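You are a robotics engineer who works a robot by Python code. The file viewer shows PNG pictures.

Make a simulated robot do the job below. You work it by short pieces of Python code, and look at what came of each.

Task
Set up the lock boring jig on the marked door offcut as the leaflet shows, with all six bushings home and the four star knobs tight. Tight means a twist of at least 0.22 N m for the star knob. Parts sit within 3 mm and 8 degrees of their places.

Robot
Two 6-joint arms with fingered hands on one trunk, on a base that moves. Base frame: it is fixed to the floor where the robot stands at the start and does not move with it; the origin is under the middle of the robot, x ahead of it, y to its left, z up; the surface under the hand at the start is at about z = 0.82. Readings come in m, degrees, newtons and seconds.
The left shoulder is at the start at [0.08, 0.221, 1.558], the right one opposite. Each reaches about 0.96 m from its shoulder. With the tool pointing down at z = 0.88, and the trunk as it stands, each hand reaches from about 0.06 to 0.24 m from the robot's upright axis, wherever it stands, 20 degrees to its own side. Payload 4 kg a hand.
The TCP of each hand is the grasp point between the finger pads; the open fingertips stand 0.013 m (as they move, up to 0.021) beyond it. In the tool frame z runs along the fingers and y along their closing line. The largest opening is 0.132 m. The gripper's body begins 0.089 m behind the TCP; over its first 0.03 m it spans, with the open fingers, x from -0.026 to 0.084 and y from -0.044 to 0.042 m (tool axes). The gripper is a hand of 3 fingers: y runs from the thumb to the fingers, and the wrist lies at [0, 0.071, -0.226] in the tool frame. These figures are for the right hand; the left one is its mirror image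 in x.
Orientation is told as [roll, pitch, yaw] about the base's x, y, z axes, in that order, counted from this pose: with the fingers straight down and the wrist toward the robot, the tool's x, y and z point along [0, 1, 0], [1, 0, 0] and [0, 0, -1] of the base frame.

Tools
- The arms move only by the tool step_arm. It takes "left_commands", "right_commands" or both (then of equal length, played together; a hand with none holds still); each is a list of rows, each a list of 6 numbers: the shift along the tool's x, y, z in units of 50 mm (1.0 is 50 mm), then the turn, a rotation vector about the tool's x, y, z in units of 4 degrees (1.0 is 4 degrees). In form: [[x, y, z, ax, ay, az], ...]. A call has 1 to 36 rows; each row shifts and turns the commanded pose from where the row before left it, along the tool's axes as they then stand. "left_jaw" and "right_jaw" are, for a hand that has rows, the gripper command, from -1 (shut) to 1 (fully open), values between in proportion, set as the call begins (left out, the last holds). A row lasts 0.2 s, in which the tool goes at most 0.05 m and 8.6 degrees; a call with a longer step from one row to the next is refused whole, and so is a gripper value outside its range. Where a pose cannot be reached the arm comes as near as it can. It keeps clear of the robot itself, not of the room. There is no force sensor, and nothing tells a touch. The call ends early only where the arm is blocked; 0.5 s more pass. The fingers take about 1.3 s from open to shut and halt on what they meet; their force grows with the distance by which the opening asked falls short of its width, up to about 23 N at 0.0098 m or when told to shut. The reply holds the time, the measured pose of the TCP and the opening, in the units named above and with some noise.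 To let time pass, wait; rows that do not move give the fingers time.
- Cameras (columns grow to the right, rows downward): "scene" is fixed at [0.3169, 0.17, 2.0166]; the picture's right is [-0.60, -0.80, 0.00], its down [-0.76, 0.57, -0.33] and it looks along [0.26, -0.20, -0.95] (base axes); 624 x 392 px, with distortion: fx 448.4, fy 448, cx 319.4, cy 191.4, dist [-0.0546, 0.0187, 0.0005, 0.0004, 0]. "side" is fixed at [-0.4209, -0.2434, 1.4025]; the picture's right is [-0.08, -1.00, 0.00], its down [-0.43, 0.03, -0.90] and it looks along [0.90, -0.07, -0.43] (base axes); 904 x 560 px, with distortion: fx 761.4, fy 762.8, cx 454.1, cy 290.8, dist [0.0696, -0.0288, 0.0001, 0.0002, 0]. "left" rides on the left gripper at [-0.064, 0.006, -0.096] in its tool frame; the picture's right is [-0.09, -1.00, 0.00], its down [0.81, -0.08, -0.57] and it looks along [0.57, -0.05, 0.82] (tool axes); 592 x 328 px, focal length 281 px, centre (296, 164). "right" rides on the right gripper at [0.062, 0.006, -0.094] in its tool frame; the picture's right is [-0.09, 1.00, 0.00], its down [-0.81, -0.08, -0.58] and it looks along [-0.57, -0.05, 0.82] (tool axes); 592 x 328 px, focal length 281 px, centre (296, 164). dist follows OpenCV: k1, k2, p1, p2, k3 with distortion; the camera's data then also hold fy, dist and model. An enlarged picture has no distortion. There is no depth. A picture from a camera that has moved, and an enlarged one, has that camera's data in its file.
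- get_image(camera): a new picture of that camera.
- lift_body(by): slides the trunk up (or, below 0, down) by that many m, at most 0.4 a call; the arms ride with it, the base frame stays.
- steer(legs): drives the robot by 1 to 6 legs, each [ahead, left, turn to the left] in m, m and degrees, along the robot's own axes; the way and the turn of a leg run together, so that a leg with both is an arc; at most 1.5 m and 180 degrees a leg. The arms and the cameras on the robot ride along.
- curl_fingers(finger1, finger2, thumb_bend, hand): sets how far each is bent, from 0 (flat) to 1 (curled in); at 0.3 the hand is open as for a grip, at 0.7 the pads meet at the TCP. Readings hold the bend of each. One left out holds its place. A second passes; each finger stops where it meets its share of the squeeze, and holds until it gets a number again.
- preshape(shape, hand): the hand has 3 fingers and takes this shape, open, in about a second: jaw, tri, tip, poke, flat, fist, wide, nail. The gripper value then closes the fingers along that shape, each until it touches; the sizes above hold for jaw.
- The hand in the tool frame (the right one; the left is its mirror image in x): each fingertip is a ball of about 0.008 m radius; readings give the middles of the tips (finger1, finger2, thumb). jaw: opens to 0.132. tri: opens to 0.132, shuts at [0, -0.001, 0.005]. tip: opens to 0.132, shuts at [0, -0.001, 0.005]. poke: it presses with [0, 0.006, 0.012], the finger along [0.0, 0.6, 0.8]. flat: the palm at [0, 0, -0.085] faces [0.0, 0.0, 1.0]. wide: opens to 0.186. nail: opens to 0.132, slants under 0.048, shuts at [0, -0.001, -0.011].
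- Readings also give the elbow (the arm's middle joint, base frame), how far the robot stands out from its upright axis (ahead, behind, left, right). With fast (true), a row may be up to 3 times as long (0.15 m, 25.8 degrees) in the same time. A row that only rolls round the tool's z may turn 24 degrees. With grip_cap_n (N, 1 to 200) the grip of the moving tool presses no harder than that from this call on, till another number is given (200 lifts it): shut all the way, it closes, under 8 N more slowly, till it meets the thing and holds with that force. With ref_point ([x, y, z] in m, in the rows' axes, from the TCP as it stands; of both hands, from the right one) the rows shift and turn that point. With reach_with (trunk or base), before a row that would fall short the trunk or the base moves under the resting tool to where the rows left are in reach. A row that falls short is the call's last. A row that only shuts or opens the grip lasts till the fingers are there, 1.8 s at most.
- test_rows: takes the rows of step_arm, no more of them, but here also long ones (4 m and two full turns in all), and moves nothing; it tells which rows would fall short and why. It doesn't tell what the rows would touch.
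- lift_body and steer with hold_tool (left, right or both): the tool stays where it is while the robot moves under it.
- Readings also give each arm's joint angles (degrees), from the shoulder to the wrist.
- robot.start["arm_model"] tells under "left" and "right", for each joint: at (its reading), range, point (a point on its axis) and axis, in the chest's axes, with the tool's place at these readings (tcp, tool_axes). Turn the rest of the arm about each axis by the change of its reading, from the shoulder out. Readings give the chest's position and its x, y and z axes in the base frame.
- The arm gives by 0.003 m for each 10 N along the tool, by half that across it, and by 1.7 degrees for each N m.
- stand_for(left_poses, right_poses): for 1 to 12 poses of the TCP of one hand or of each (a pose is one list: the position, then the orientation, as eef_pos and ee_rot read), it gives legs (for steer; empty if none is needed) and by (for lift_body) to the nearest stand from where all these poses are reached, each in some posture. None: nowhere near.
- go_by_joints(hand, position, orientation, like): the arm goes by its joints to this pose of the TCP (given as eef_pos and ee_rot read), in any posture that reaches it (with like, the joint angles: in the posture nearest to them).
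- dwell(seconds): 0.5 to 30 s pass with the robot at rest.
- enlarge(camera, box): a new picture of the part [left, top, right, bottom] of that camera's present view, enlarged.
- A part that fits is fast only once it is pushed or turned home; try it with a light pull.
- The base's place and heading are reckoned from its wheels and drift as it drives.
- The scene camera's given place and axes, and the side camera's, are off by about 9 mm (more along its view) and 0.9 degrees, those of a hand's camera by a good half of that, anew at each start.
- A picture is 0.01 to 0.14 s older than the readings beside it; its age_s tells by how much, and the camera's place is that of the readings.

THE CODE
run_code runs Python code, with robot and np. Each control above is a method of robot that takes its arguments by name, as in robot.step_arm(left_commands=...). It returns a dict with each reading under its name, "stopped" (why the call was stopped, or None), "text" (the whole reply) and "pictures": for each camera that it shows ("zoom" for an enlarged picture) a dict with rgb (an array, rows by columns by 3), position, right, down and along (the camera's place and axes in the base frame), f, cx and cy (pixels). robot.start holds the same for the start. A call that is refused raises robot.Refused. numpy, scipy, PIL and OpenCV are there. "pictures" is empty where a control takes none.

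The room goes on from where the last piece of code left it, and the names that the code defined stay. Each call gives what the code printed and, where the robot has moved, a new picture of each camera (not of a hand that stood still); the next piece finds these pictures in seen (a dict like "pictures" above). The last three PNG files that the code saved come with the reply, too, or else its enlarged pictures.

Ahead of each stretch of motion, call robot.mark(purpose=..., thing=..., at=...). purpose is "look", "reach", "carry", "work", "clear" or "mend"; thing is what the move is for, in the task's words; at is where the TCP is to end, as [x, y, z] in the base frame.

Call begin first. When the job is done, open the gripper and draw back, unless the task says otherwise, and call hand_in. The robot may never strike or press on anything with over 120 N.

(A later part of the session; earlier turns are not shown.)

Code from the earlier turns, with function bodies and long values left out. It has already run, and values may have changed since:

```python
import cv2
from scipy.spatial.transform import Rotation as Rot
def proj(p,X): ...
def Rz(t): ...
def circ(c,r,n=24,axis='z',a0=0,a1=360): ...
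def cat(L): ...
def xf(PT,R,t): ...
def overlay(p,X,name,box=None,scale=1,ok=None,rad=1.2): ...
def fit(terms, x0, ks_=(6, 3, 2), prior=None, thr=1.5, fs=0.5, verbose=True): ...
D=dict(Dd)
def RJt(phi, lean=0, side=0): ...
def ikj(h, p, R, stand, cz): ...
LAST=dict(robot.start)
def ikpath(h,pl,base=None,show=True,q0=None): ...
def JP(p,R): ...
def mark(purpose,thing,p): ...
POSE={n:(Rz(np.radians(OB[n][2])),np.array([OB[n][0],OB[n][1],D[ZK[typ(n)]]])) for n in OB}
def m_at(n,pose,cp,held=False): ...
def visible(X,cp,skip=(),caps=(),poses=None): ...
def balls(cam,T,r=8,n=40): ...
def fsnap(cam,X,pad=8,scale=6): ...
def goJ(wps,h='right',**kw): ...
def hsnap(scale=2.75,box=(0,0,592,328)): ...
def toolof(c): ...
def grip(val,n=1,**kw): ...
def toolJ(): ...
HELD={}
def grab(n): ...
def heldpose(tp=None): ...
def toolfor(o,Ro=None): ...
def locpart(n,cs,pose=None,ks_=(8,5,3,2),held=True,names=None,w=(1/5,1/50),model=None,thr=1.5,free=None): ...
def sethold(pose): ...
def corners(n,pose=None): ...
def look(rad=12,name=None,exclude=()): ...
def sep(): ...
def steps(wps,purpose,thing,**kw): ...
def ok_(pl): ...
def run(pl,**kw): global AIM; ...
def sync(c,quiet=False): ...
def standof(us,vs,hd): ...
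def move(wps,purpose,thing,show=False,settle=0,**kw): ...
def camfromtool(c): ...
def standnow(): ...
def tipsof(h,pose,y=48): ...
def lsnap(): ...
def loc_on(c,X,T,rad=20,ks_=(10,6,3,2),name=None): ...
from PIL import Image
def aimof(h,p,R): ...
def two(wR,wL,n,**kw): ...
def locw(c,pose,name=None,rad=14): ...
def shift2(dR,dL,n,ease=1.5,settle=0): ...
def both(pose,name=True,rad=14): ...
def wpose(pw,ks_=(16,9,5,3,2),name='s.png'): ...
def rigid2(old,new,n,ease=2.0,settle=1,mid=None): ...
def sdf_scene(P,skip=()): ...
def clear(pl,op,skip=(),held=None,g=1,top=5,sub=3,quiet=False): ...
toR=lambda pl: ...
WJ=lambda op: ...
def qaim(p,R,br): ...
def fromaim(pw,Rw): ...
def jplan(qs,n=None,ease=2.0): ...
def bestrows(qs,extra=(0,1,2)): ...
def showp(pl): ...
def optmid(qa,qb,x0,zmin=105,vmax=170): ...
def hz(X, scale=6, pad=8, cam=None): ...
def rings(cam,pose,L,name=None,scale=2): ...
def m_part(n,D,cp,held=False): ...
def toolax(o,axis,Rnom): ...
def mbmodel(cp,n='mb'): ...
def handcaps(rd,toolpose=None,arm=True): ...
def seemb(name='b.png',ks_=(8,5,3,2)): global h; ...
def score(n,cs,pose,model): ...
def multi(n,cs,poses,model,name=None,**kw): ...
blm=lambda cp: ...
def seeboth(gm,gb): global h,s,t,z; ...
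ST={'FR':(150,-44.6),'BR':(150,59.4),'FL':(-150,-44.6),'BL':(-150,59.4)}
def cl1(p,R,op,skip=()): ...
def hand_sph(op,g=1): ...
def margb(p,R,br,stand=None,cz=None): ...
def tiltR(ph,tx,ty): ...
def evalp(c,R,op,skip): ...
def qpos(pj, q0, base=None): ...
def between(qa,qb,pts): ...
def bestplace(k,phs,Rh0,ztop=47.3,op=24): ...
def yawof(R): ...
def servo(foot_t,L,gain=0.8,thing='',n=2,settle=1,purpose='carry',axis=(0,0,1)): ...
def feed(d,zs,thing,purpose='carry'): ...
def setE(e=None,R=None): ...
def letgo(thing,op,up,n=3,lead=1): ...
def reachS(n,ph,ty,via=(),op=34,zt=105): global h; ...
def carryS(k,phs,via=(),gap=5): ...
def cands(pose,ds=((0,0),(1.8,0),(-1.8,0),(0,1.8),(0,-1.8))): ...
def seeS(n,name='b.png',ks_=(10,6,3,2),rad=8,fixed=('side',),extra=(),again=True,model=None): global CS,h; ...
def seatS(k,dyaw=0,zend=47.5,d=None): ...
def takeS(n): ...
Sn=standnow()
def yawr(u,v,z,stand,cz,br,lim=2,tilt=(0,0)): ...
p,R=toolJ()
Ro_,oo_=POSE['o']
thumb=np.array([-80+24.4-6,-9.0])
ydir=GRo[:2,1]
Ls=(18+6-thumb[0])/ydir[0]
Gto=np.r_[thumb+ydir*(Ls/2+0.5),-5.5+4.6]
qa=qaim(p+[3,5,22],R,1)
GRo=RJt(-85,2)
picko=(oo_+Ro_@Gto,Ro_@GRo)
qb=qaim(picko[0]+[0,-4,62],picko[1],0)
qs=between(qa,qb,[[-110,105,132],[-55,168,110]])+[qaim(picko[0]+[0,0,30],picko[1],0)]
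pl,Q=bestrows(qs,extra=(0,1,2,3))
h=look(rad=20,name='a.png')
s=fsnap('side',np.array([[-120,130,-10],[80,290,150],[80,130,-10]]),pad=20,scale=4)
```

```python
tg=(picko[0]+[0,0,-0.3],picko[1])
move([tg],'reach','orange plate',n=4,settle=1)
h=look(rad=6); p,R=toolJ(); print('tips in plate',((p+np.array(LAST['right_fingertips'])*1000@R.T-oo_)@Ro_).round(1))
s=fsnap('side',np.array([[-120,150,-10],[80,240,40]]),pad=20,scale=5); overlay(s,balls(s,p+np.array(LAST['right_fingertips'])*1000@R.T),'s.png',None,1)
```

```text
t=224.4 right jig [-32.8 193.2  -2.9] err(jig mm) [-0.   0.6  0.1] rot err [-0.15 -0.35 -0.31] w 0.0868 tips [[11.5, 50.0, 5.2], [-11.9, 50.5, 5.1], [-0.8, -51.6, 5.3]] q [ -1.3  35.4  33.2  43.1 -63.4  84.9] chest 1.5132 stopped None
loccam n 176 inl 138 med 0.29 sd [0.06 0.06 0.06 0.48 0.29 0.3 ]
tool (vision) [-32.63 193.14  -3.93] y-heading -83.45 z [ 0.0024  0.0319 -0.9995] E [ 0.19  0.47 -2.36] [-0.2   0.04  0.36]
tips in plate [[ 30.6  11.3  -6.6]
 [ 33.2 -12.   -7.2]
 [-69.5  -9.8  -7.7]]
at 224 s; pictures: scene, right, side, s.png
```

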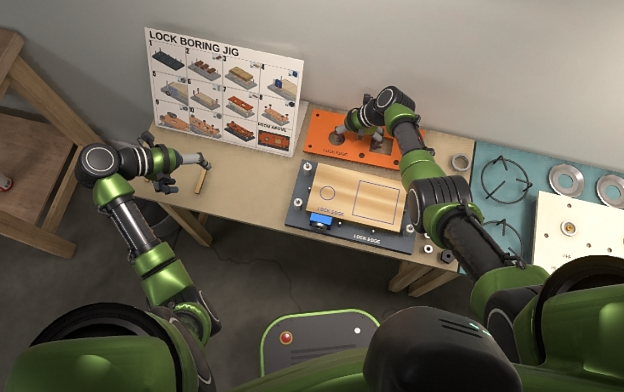

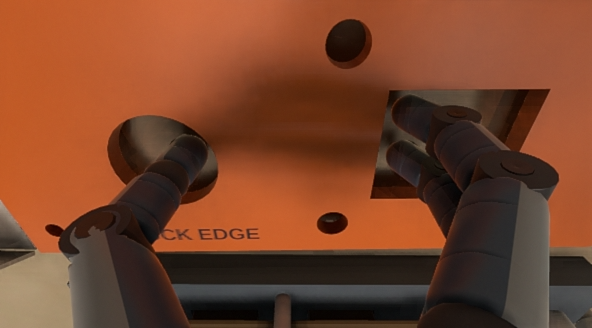

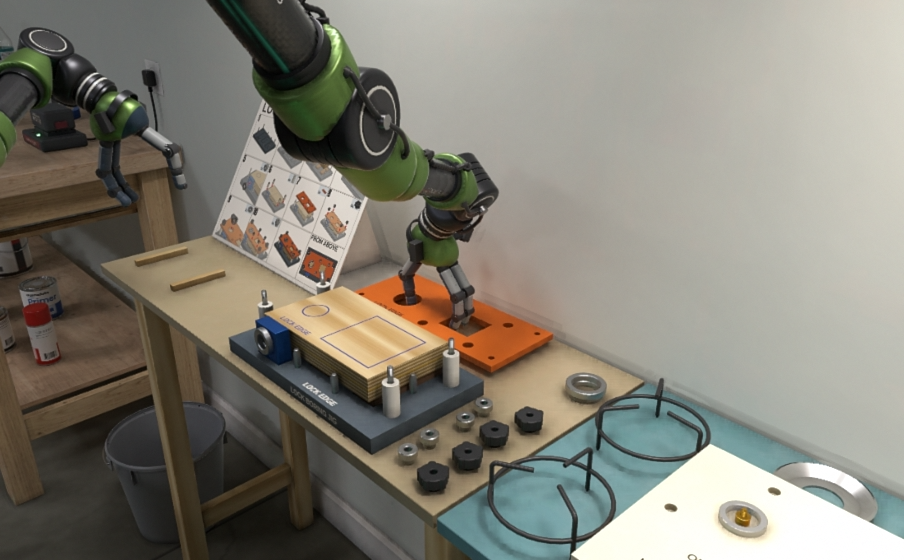

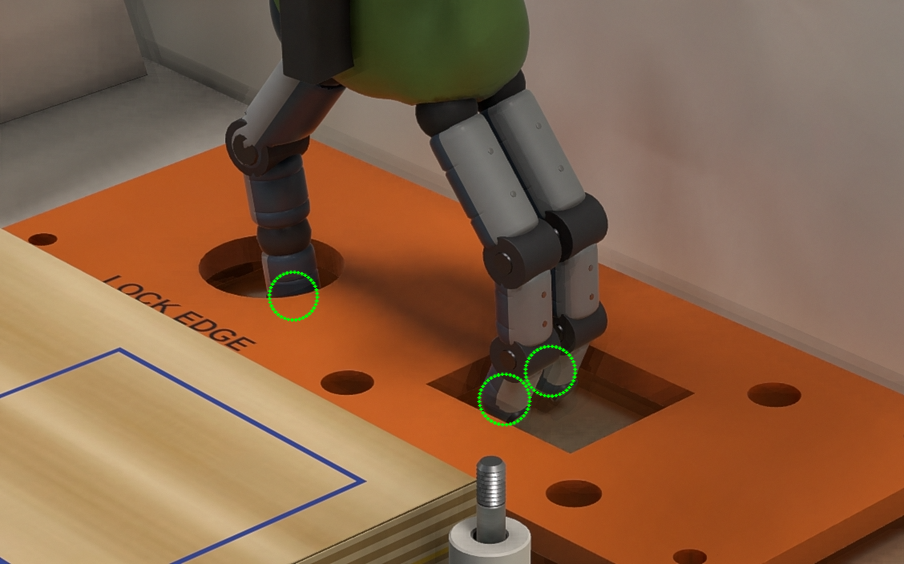

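```python
grip(WJ(56),1,grip_cap_n=200); print('sep',sep()); assert 82<sep()<89
def seeO(name='b.png',ks_=(8,5,3,2),fixed=('side','scene'),hand=True):
    global h,CS
    hh=hsnap(); CS=[fsnap(c,corners('o'),pad=12,scale=4) for c in fixed]
    q=locpart('o',CS,ks_=ks_,names=name); X,T=m_at('o',q,camfromtool(hh)['position']); c0=camfromtool(hh); v=visible(X,c0['position'],('o',),handcaps(hh['rd'],toolJ(),arm=False))
    c=loc_on(c0,X[v],T[v],rad=10); h=c; p,R=toolof(c); print('tool by plate',p.round(1),'cmd',toolJ()[0].round(1),'tips in plate',((p+np.array(LAST['right_fingertips'])*1000@R.T-q[1])@q[0]).round(1).tolist()); return q,c
D['osr']=8.45
q,c=seeO(None); POSE['o']=q; grab('o'); p,R=toolJ()
move([(p+[0,-1,12],R)],'carry','orange plate',n=4)
q,c=seeO('b.png',ks_=(14,8,4,2))
```

```text
t=226.2 right jig [-33.  193.3  -2.7] err(jig mm) [-0.4  0.1  1.2] rot err [ 0.04 -0.35 -0.22] w 0.067 tips [[11.9, 43.0, 5.4], [-12.4, 41.1, 4.3], [-0.4, -43.1, 3.7]] q [ -1.4  35.1  33.7  42.9 -63.4  85.2] chest 1.5111 stopped None
sep 85.15
o at [-14.72 197.94  -2.09] tilt/yaw(deg about u,v,z) [-0.02 -0.01  1.84] ['261/263 med 0.09', '212/212 med 0.09'] sd [0.05 0.04 0.04 0.38 0.18 0.28]
n 111 inl 103
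tool by plate [-33.  192.9  -4.7] cmd [-32.6 193.1  -3.9] tips in plate [[23.5, 11.1, -7.2], [23.6, -13.3, -6.9], [-61.3, -8.3, -6.7]]
t=228.1 right jig [-32.5 193.    8.5] err(jig mm) [0.2 0.8 0.4] rot err [-0.01  0.04 -0.32] w 0.067 tips [[11.9, 43.0, 5.4], [-12.4, 41.1, 4.3], [-0.4, -43.1, 3.7]] q [ -1.3  32.7  40.3  41.9 -66.6  88.1] chest 1.5112 stopped None
o at [-14.34 196.63  10.45] tilt/yaw(deg about u,v,z) [-0.77  0.68  1.93] ['295/296 med 0.11', '202/202 med 0.07'] sd [0.05 0.04 0.04 0.34 0.18 0.28]
n 109 inl 103
tool by plate [-32.7 191.5   8.2] cmd [-32.6 192.1   8.1] tips in plate [[23.5, 11.1, -6.7], [23.6, -13.3, -6.7], [-61.3, -8.2, -7.0]]
at 228 s; pictures: scene, right, side, b.png
```

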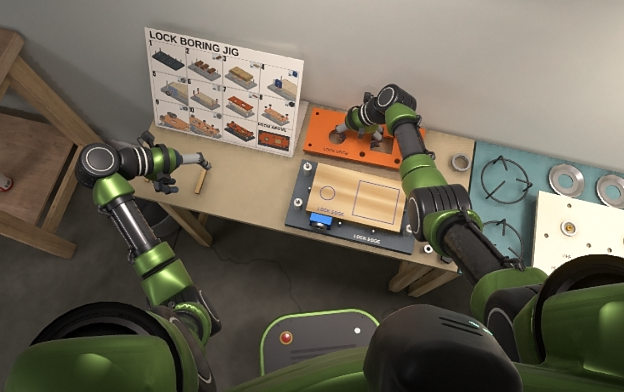

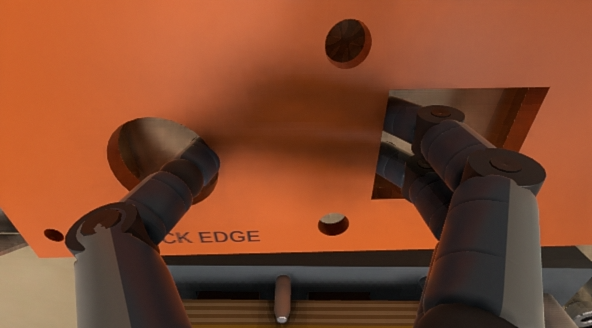

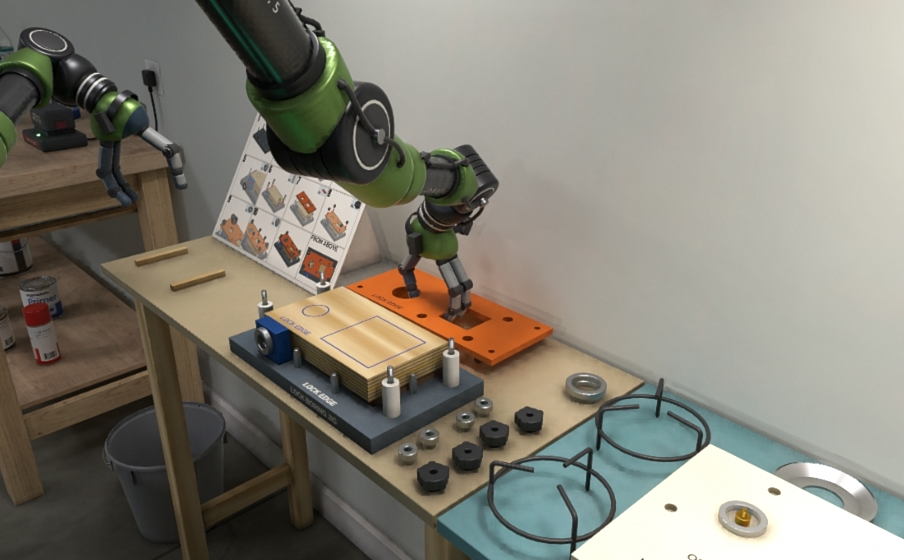

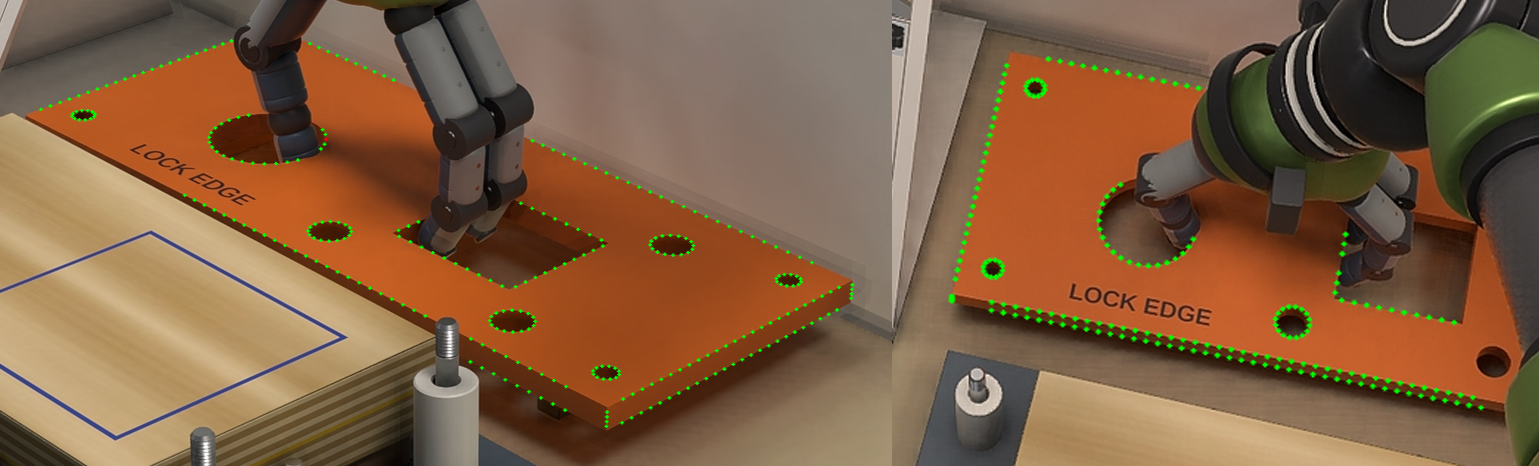

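```python
sync(c); sethold(q); setE([0.1,0.2,-1.2]); p,R=toolJ()
I3=np.eye(3); o0=POSE['o'][1]
wps=[toolfor(o0+[2,-8,55],Rz(np.radians(1.5))),toolfor([-8,150,104],Rz(np.radians(1.0))),toolfor([0,20,102],I3)]
end=toolfor([0,7.4,85.5],I3)
pl=goJ(wps,ease=2.5,vmax=0.035)+[JP(end[0]+[0,4,9],end[1]),JP(end[0]+[0,0.5,2.5],end[1]),JP(*end),JP(*end)]
clear(pl,70,held='o',top=6); ikpath('right',pl); ok_(pl); mark('carry','orange plate',pl[-1][0]); run(pl); POSE['o']=heldpose()
q,c=seeO('b.png',ks_=(16,9,5,3,2))
def holes(q):
    out=[]
    for k,(u,v) in ST.items(): out.append((k,(q[1]+q[0]@[np.sign(u)*150,np.sign(v-7.4)*52,-9.8]-[u,v,69.6]).round(2).tolist()))
    print(out)
holes(q)
```

```text
tool (vision) [-32.65 191.5    8.21] y-heading -83.42 z [-0.      0.0316 -0.9995] E [ 0.17 -0.17 -2.22] [-0.22  0.18  0.39]
in hand [ 3.07 18.79 -2.08] [121.2 131.5   3.7]
clear [('stud0', (10.0, 12.0, 'held')), ('stud1', (10.0, 12.0, 'held')), ('stud2', (10.0, 12.0, 'held')), ('stud3', (10.0, 12.0, 'held')), ('wall', (17.8, 0.0, [70, 6, -104])), ('w', (22.5, 12.0, [0, -44, 4]))]
right 14 rows; q min [-10.  -2.  42.  35. -84.  89.] max [ -1.  32. 102.  41. -67. 114.] step 11.0 unreach 0
t=231.4 right jig [-18.1   2.   83.1] err(jig mm) [ 0.3 -0.9  0.1] rot err [-0.22  0.24 -0.31] w 0.0669 tips [[11.9, 43.0, 5.4], [-12.4, 41.1, 4.3], [-0.4, -43.1, 3.7]] q [ -9.7  -1.9 101.2  34.9 -80.8 113.5] chest 1.5128 stopped None
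o at [ 0.67  6.86 84.29] tilt/yaw(deg about u,v,z) [-0.62  0.39  0.1 ] ['305/307 med 0.17', '192/192 med 0.11'] sd [0.04 0.03 0.04 0.31 0.22 0.24]
n 112 inl 108
tool by plate [-17.8   2.2  82.1] cmd [-18.4   2.9  83. ] tips in plate [[23.6, 10.9, -6.4], [23.6, -13.5, -6.5], [-61.3, -8.2, -6.9]]
[('FR', [0.69, -0.38, 4.43]), ('BR', [0.5, -0.39, 3.31]), ('FL', [0.7, -0.9, 6.48]), ('BL', [0.51, -0.9, 5.35])]
at 231 s; pictures: scene, right, side, b.png
```

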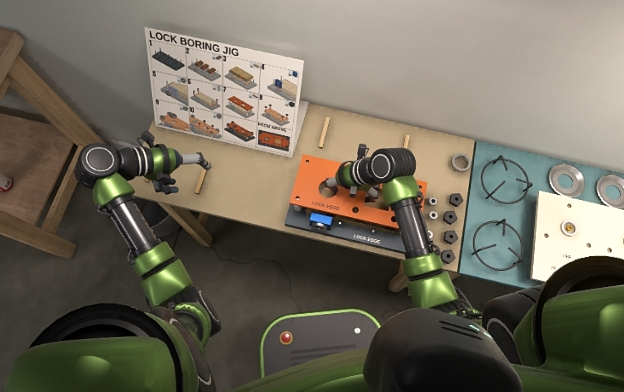

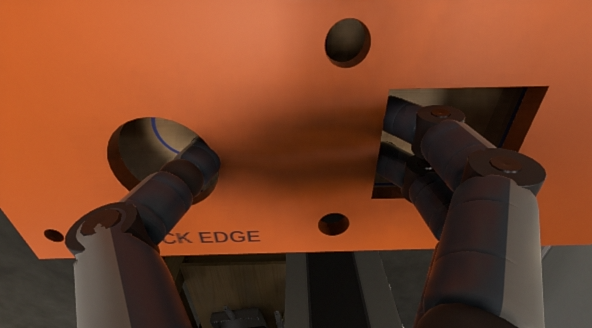

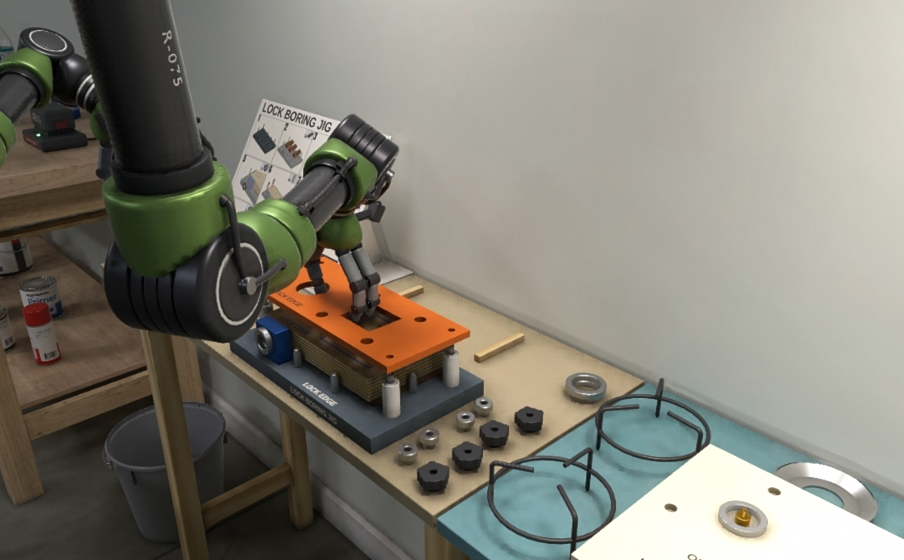

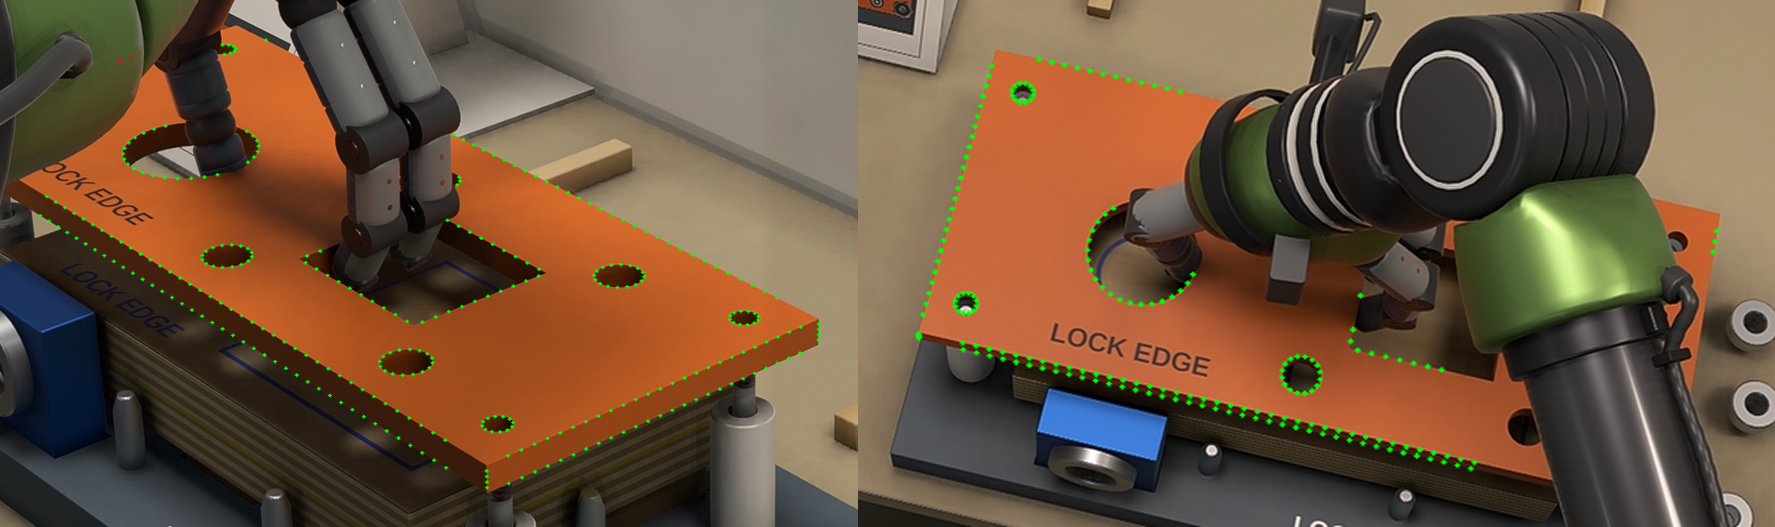

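```python
sync(c); sethold(q)
move([toolfor([0.15,7.3,81.5],Rot.from_rotvec(np.radians([0.05,-0.03,0])).as_matrix())],'carry','orange plate',n=2,settle=1)
q,c=seeO('b.png',ks_=(8,5,3,2)); holes(q)
```

```text
tool (vision) [-17.78   2.23  82.12] y-heading -85.37 z [ 0.0075  0.039  -0.9992] E [ 0.77 -0.48 -2.06] [-0.22  0.25  0.34]
in hand [ 3.2  18.78 -1.86] [121.2 131.2   4.1]
t=232.2 right jig [-19.    4.4  79.8] err(jig mm) [-0.8  1.7  0.6] rot err [ 0.19 -0.2  -0.28] w 0.0669 tips [[11.9, 43.0, 5.4], [-12.4, 41.1, 4.3], [-0.4, -43.1, 3.7]] q [-10.3  -2.1 100.9  34.  -79.7 113.3] chest 1.5128 stopped None
o at [ 0.07  7.14 80.77] tilt/yaw(deg about u,v,z) [ 0.23 -0.12  0.08] ['309/318 med 0.17', '192/193 med 0.13'] sd [0.05 0.04 0.04 0.32 0.23 0.25]
n 109 inl 108
tool by plate [-18.3   2.6  78.4] cmd [-18.3   2.7  79.1] tips in plate [[23.6, 10.9, -6.4], [23.6, -13.5, -6.5], [-61.3, -8.2, -6.8]]
[('FR', [0.16, -0.02, 1.48]), ('BR', [0.02, -0.02, 1.9]), ('FL', [0.16, -0.42, 0.84]), ('BL', [0.02, -0.42, 1.25])]
at 232 s; pictures: scene, right, side, b.png
```

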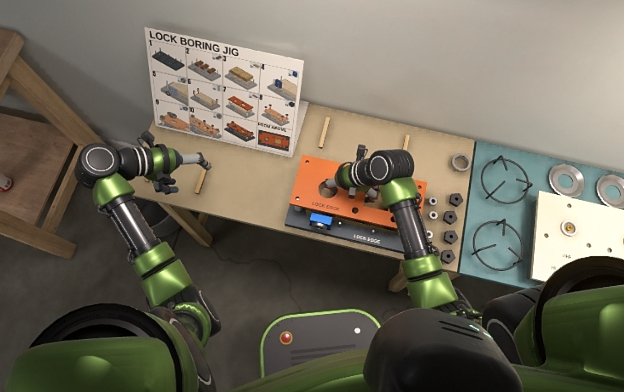

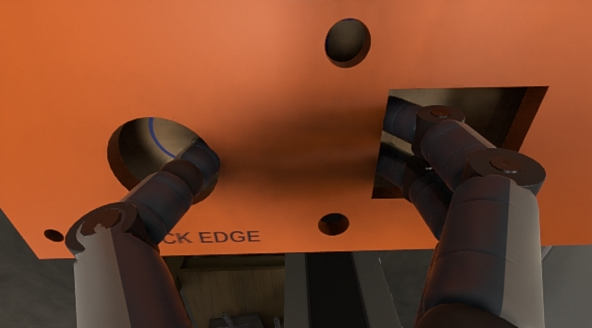

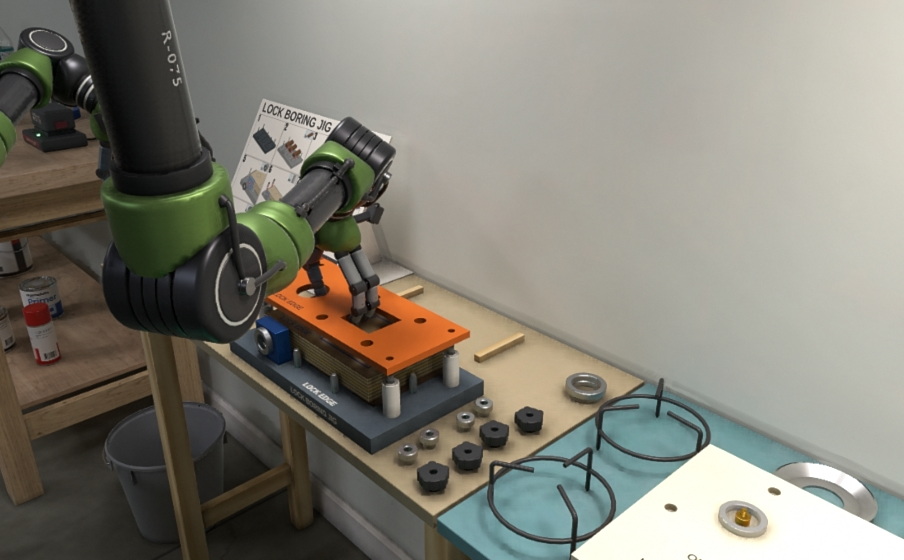

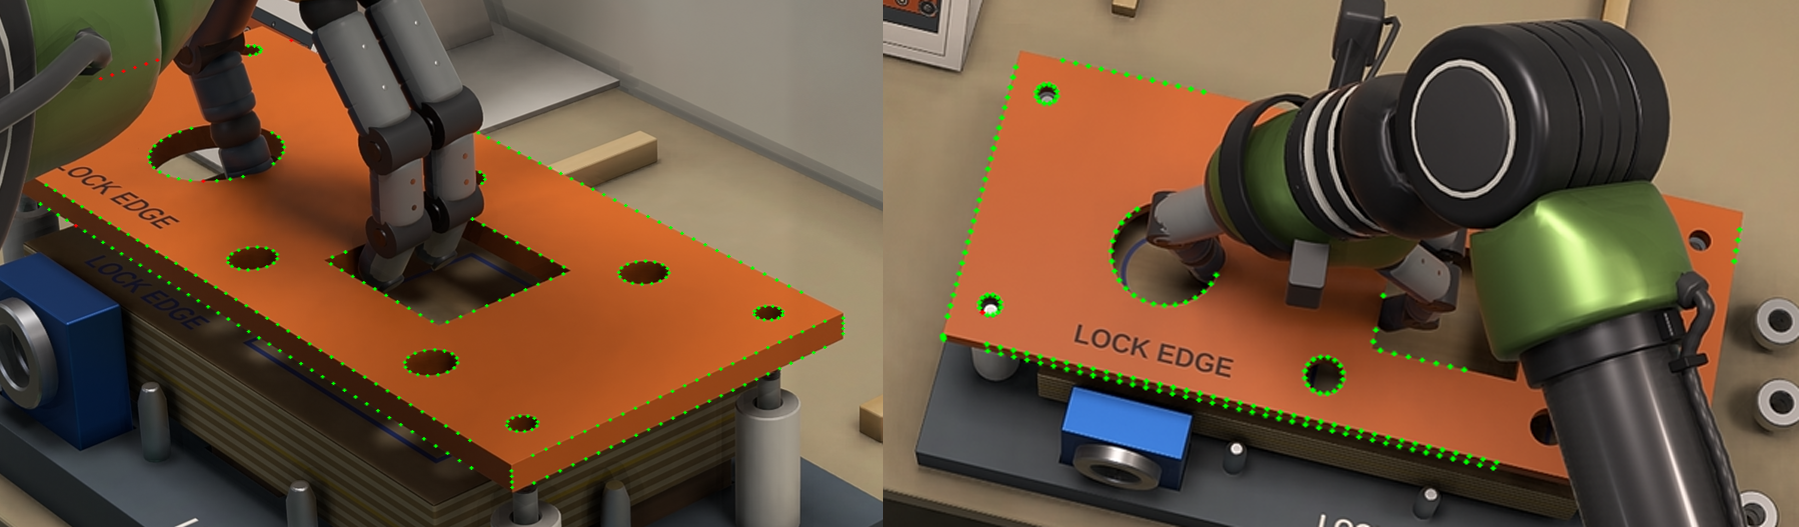

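```python
sync(c); sethold(q); feed((-0.05,0.15),(1.2,3,6,10,14,16.8),'orange plate')
q,c=seeO('b.png',ks_=(10,6,3,2)); holes(q)
```

```text
tool (vision) [-18.34   2.55  78.36] y-heading -85.41 z [ 0.0163  0.0537 -0.9984] E [ 0.72 -0.65 -2.84] [-0.05  0.16  0.41]
in hand [ 3.2  18.76 -1.86] [121.2 131.2   4.1]
t=233.8 right jig [-19.7   3.7  62.4] err(jig mm) [-1.4  1.   0.8] rot err [ 0.02 -0.12 -0.35] w 0.0669 tips [[11.9, 43.0, 5.4], [-12.4, 41.1, 4.3], [-0.4, -43.1, 3.7]] q [-10.4  -2.1  98.1  34.3 -77.3 111.8] chest 1.5128 stopped None
o at [-0.97  7.34 64.48] tilt/yaw(deg about u,v,z) [ 0.22 -0.09  0.09] ['297/306 med 0.13', '174/185 med 0.15'] sd [0.05 0.04 0.04 0.32 0.22 0.24]
n 105 inl 102
tool by plate [-19.3   2.7  62.1] cmd [-18.4   2.7  61.6] tips in plate [[23.6, 10.9, -6.4], [23.6, -13.5, -6.5], [-61.3, -8.2, -6.8]]
[('FR', [-0.87, 0.2, -14.88]), ('BR', [-1.03, 0.2, -14.48]), ('FL', [-0.87, -0.24, -15.36]), ('BL', [-1.03, -0.24, -14.96])]
at 234 s; pictures: scene, right, side, b.png
```

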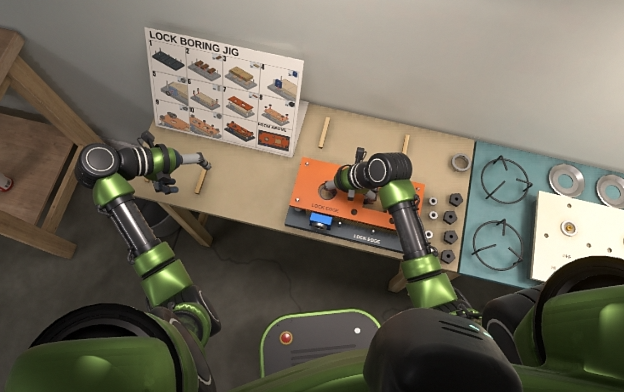

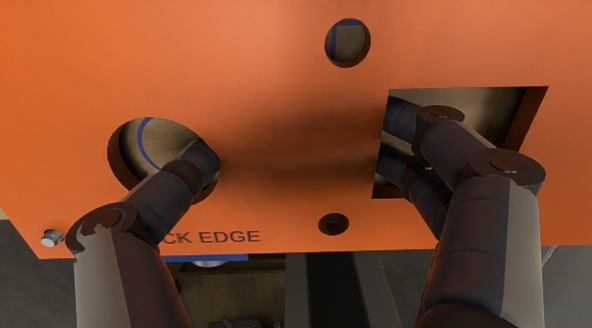

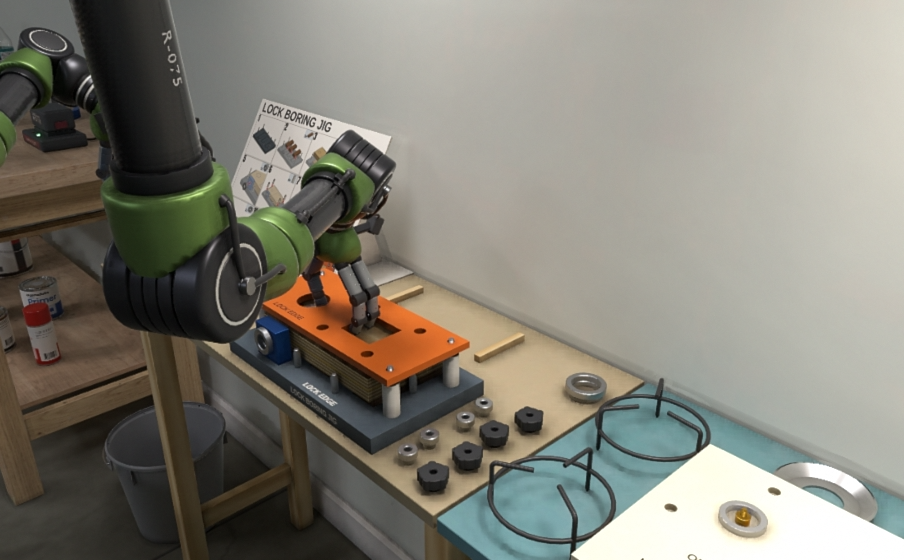

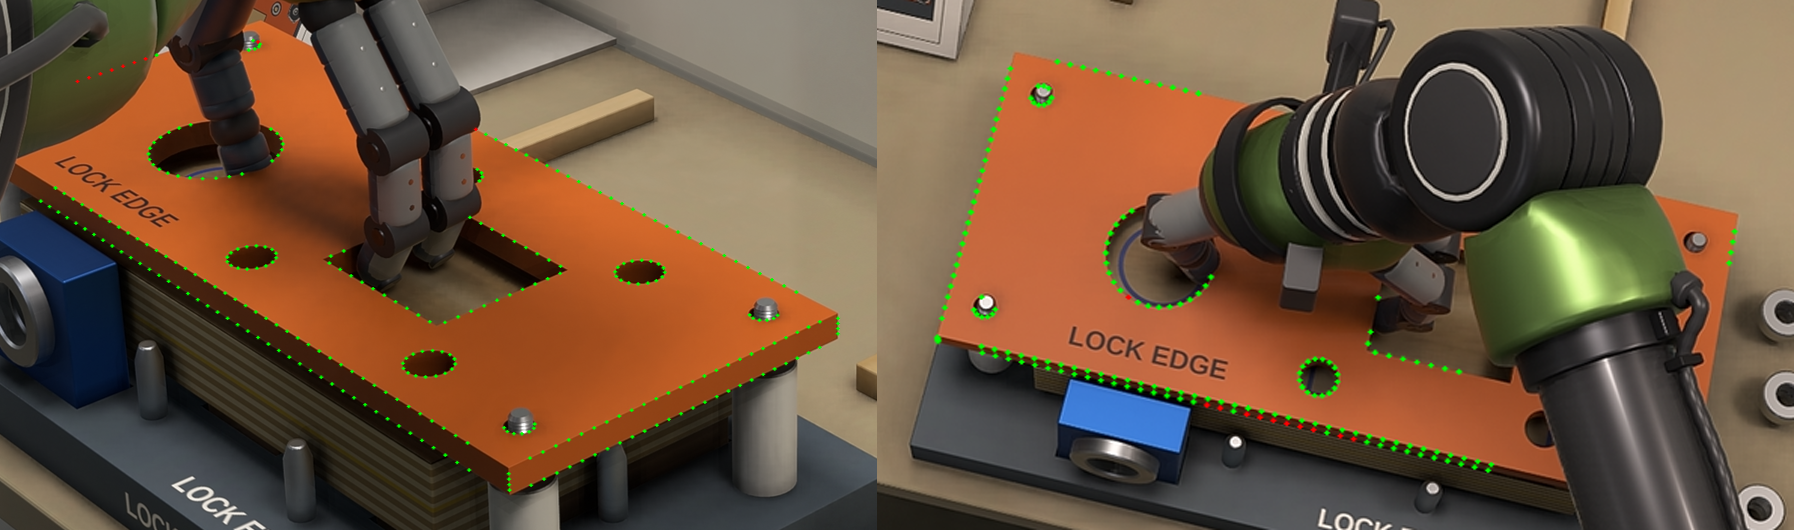

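```python
sync(c); sethold(q); p,R=toolJ()
steps([(p+[0.7,0,-0.5],R),(p+[0.7,0,-0.5],R)],'carry','orange plate',right_jaw=WJ(71))
HELD.clear(); POSE['o']=(I3,np.array([-0.4,7.4,57.6])); q,c=seeO('b.png',ks_=(18,10,6,3,2)); POSE['o']=q
```

```text
tool (vision) [-19.35   2.74  62.1 ] y-heading -85.41 z [ 0.0153  0.0541 -0.9984] E [-0.24 -0.62 -2.3 ] [-0.02  0.22  0.41]
in hand [ 3.22 18.74 -1.85] [121.2 131.2   4.1]
t=234.6 right jig [-19.4   4.   62. ] err(jig mm) [-0.7  1.3  0.4] rot err [ 0.1  -0.27 -0.35] w 0.0718 tips [[11.9, 45.0, 5.4], [-12.1, 43.7, 5.2], [0.5, -44.9, 3.6]] q [-10.4  -2.1  98.   34.2 -77.3 111.7] chest 1.5128 stopped None
o at [-0.35  7.72 57.26] tilt/yaw(deg about u,v,z) [ 0.02 -0.01  0.19] ['278/295 med 0.15', '161/186 med 0.20'] sd [0.05 0.04 0.04 0.35 0.23 0.26]
n 115 inl 109
tool by plate [-18.8   2.9  61.8] cmd [-18.6   2.7  61.6] tips in plate [[25.6, 10.9, 0.7], [26.1, -13.1, -0.4], [-63.2, -7.5, 0.0]]
at 235 s; pictures: scene, right, side, b.png
```

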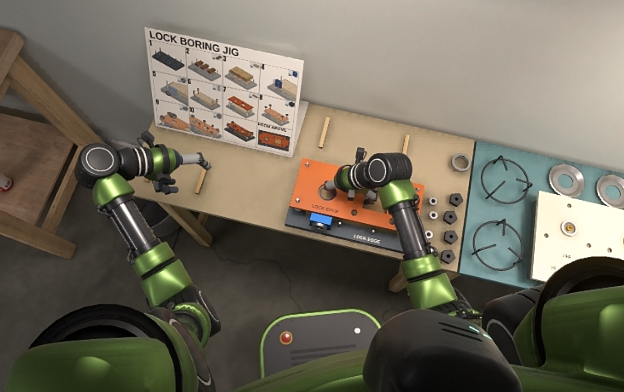

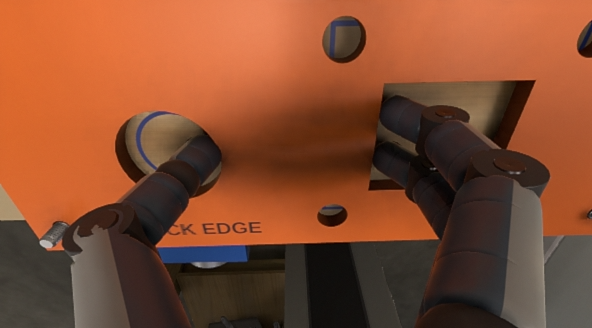

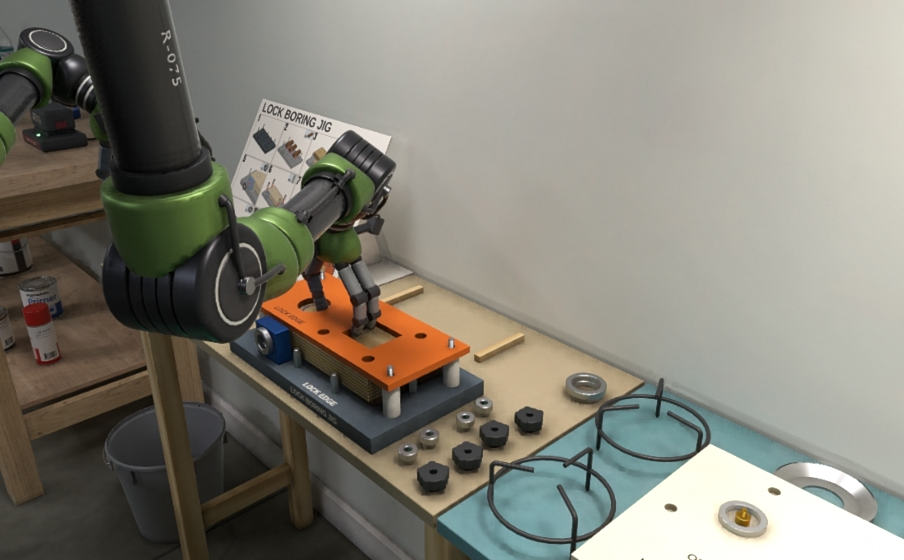

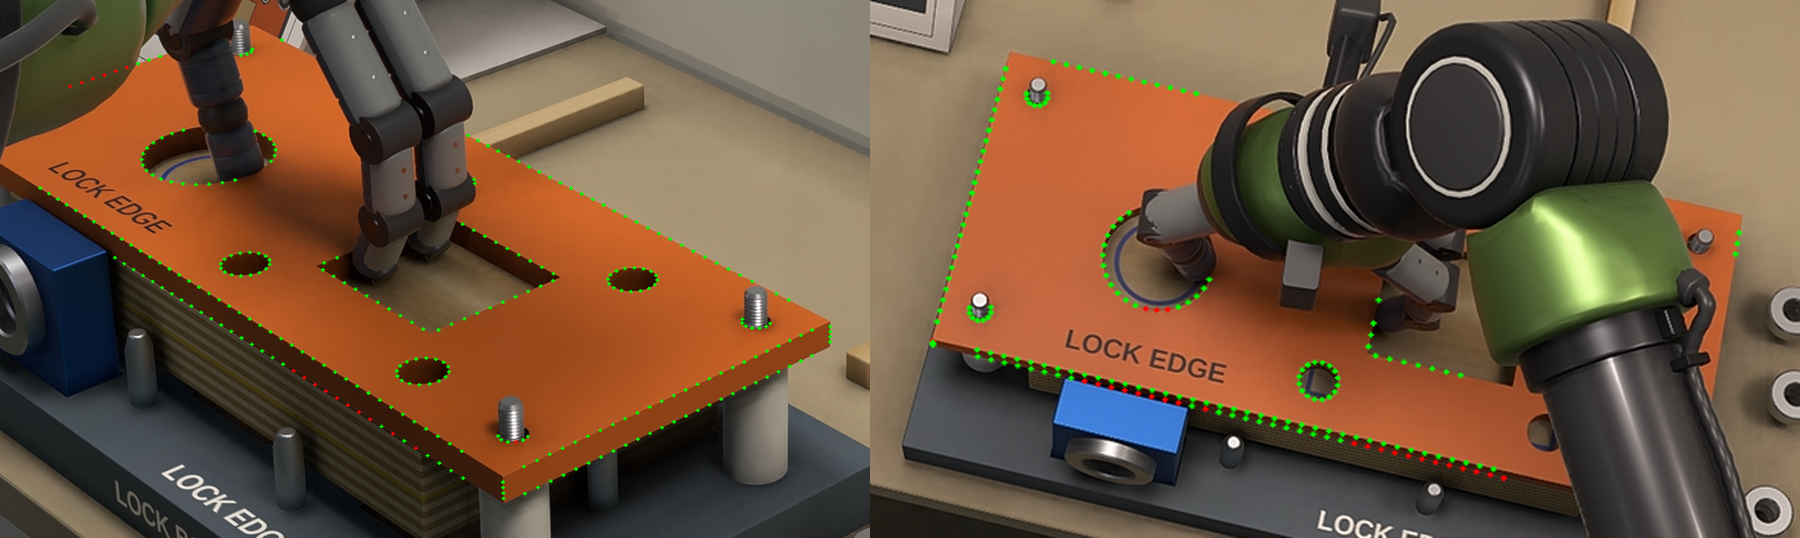

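```python
def rectify(cam,c,z,half=26,px=8,gain=2.5):
    g=np.arange(-half,half,1/px); U,V=np.meshgrid(c[0]+g,c[1]-g); P=np.c_[U.ravel(),V.ravel(),np.full(U.size,z)]
    uv=(proj(cam,P)-0.5).reshape(*U.shape,2).astype(np.float32); return np.clip(cv2.remap(cam['rgb'],uv[...,0],uv[...,1],cv2.INTER_CUBIC)*gain,0,255).astype(np.uint8)
KS=['k1','k2','k3','k4']; X=np.vstack([corners(k) for k in KS]); sK=fsnap('side',X,pad=10,scale=6); tK=fsnap('scene',X,pad=10,scale=6)
Image.fromarray(np.vstack([np.hstack([rectify(c,POSE[k][1],-1.4) for k in KS]) for c in(sK,tK)])).save('a.png'); Image.fromarray(np.clip(sK['rgb']*1.8,0,255).astype(np.uint8)).save('s.png')
print({k:POSE[k][1].round(1) for k in KS})
```

```text
{'k1': array([270. , -80.7,  -1.4]), 'k2': array([270.1, -25.8,  -1.4]), 'k3': array([261.1,  29.1,  -1.4]), 'k4': array([270.1,  84.2,  -1.4])}
at 235 s; pictures: a.png, s.png
```

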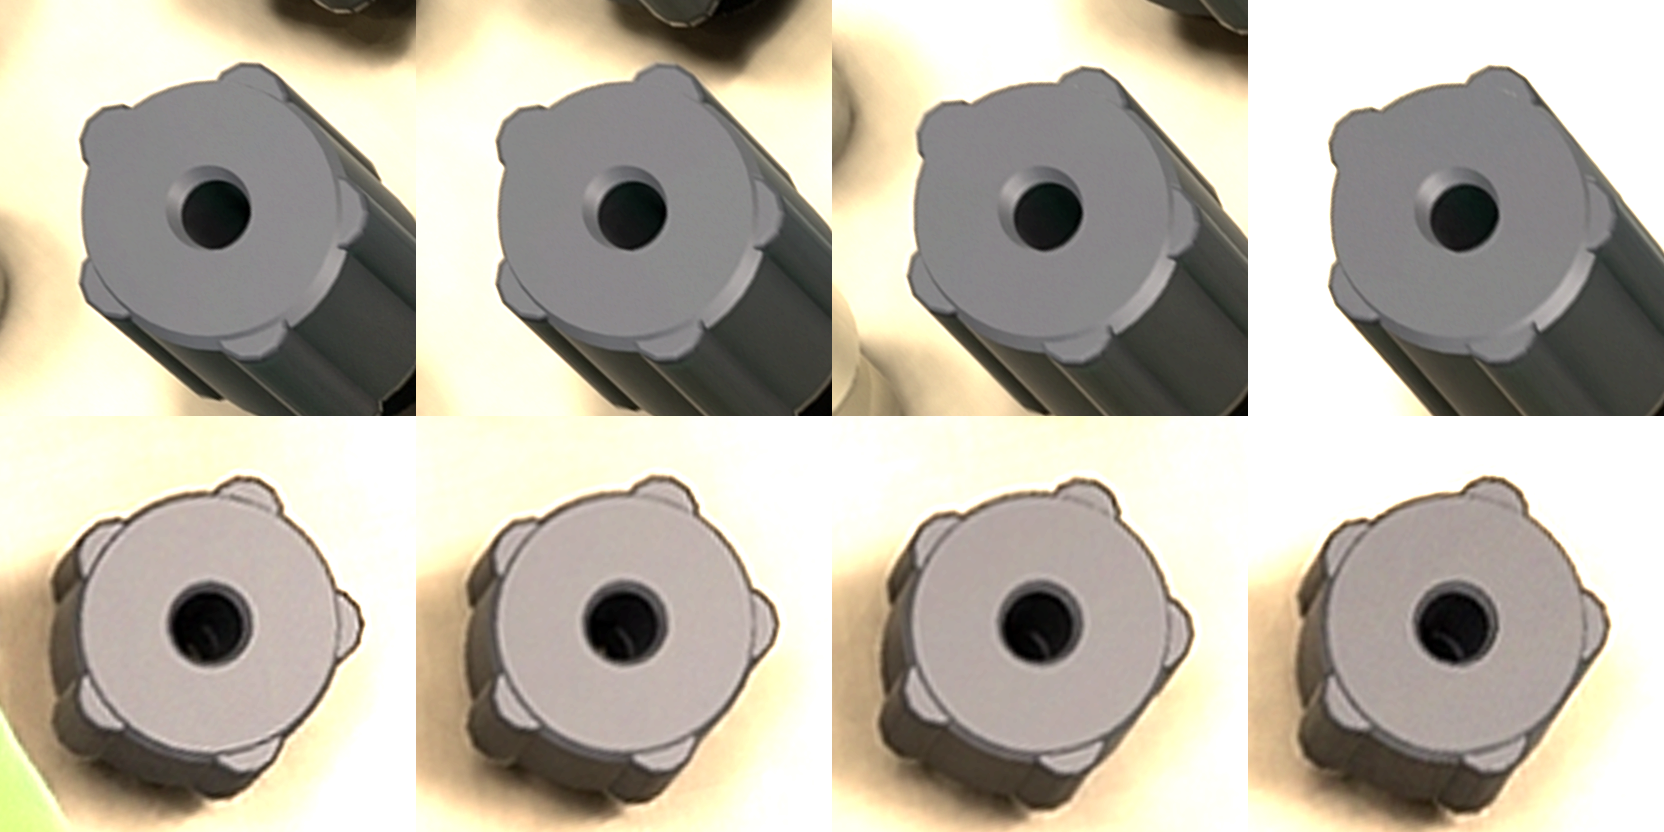

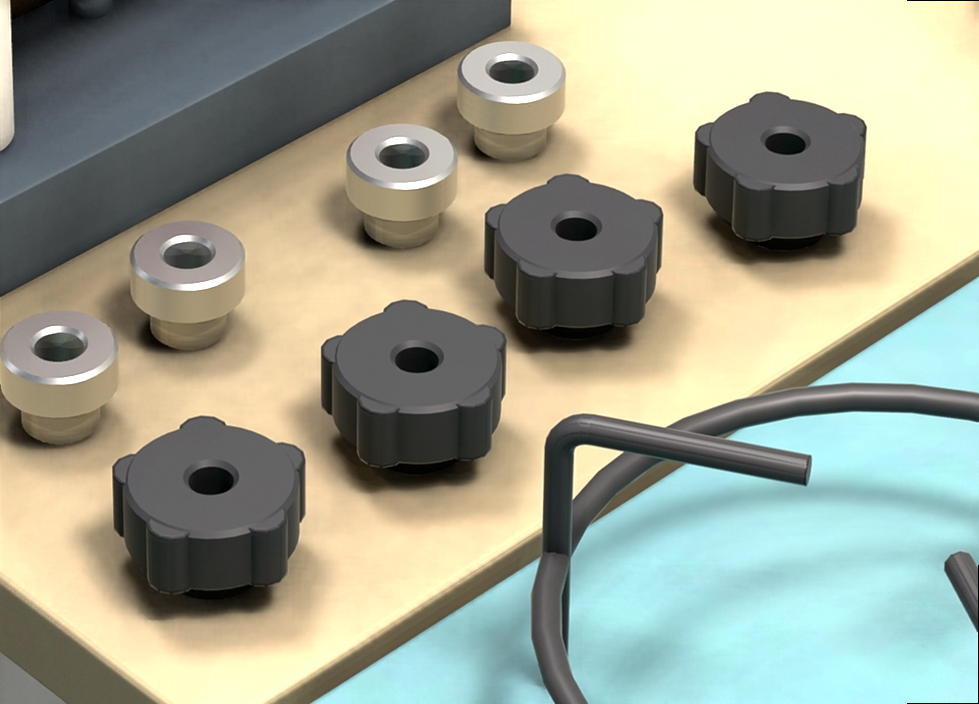

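```python
KD=dict(r0=16.0,rb=17.0,rc=5.2,lc=14.5,lr=5.0,H=14.5,lz=-0.8,hr=10.0,L=22.0)
def kmodel(cp,K=None,side=True):
    K=K or KD; L=[circ((0,0,0),K['rc'],20)]; az=np.degrees(np.arctan2(cp[1],cp[0])); low=cp[2]<2.2*np.hypot(cp[0],cp[1])
    for i in range(5):
        a=72*i; d=lambda x:abs((x-az+180)%360-180); c=K['lc']*np.array([np.cos(np.radians(a)),np.sin(np.radians(a))])
        L.append(circ((0,0,0),K['r0'],7,'z',a+20,a+52) if d(a+36)<100 else circ((0,0,-1),K['rb'],7,'z',a+22,a+50))
        L.append(circ((*c,K['lz']),K['lr'],7,'z',a-45,a+45))
        if side and low and d(a)<50: L.append(circ((*c,-K['H']),K['lr'],4,'z',a-30,a+30))
        if side and low and d(a+36)<50: L.append(circ((0,0,-K['H']),K['rb'],4,'z',a+26,a+46))
    return cat(L)
keys=['r0','rb','rc','lc','lr','H','lz']; x0=np.r_[[KD[k] for k in keys],np.zeros(12),0.]
def kk(x): K=dict(KD); K.update(zip(keys,x[:7])); return K
def kp(x,i): return Rz(x[7+3*i+2]/20),POSE[KS[i]][1]+[x[7+3*i],x[7+3*i+1],x[19]]
terms=[]
for c in(sK,tK):
    for i in range(4):
        terms.append((c,lambda x,c=c,i=i:(c,xf(kmodel(c['position']-POSE[KS[i]][1],kk(x)),*kp(x,i)))))
x,sol,M=fit(terms,x0,(5,3,2),thr=0.8,prior=lambda x:(x-x0)*0.2); print(dict(zip(keys,x[:7].round(2))),x[19],[np.degrees(x[9+3*i]/20).round(1) for i in range(4)])
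KD=kk(x); NP=[kp(x,i) for i in range(4)]
for k,q in zip(KS,NP): POSE[k]=q
X=np.vstack([xf(kmodel(sK['position']-POSE[k][1]),*POSE[k])[0] for k in KS]); overlay(dict(sK,rgb=np.clip(sK['rgb']*2.0,0,255).astype(np.uint8)),X,'s.png',None,1.5)
for k in KS:
    for ph in(-234,-162):
        S=ikj('right',POSE[k][1]+[0,0,-2],tiltR(ph,-8,0),Sn,1.585); print(k,ph,S[0][0].round(0) if S else None)
```

```text
k 5 n 793 med 0.313 inl 0.84
k 3 n 789 med 0.274 inl 0.88
k 2 n 782 med 0.254 inl 0.91
{'r0': np.float64(15.96), 'rb': np.float64(16.99), 'rc': np.float64(5.28), 'lc': np.float64(14.47), 'lr': np.float64(4.83), 'H': np.float64(13.36), 'lz': np.float64(-0.45)} 0.024990438413157262 [np.float64(0.1), np.float64(-0.1), np.float64(-3.8), np.float64(-0.0)]
k1 -234 [  22.  -19.   91.  -31.  -54. -114.]
k1 -162 [ 33. -20.  91.  23. -46. 135.]
k2 -234 [  21.  -11.   84.  -30.  -56. -115.]
k2 -162 [ 30. -13.  85.  21. -46. 139.]
k3 -234 [  19.   -3.   76.  -31.  -57. -113.]
k3 -162 [ 27.  -5.  78.  19. -46. 144.]
k4 -234 [  21.    6.   66.  -31.  -55. -114.]
k4 -162 [ 27.   4.  68.  19. -45. 143.]
at 235 s; pictures: s.png
```

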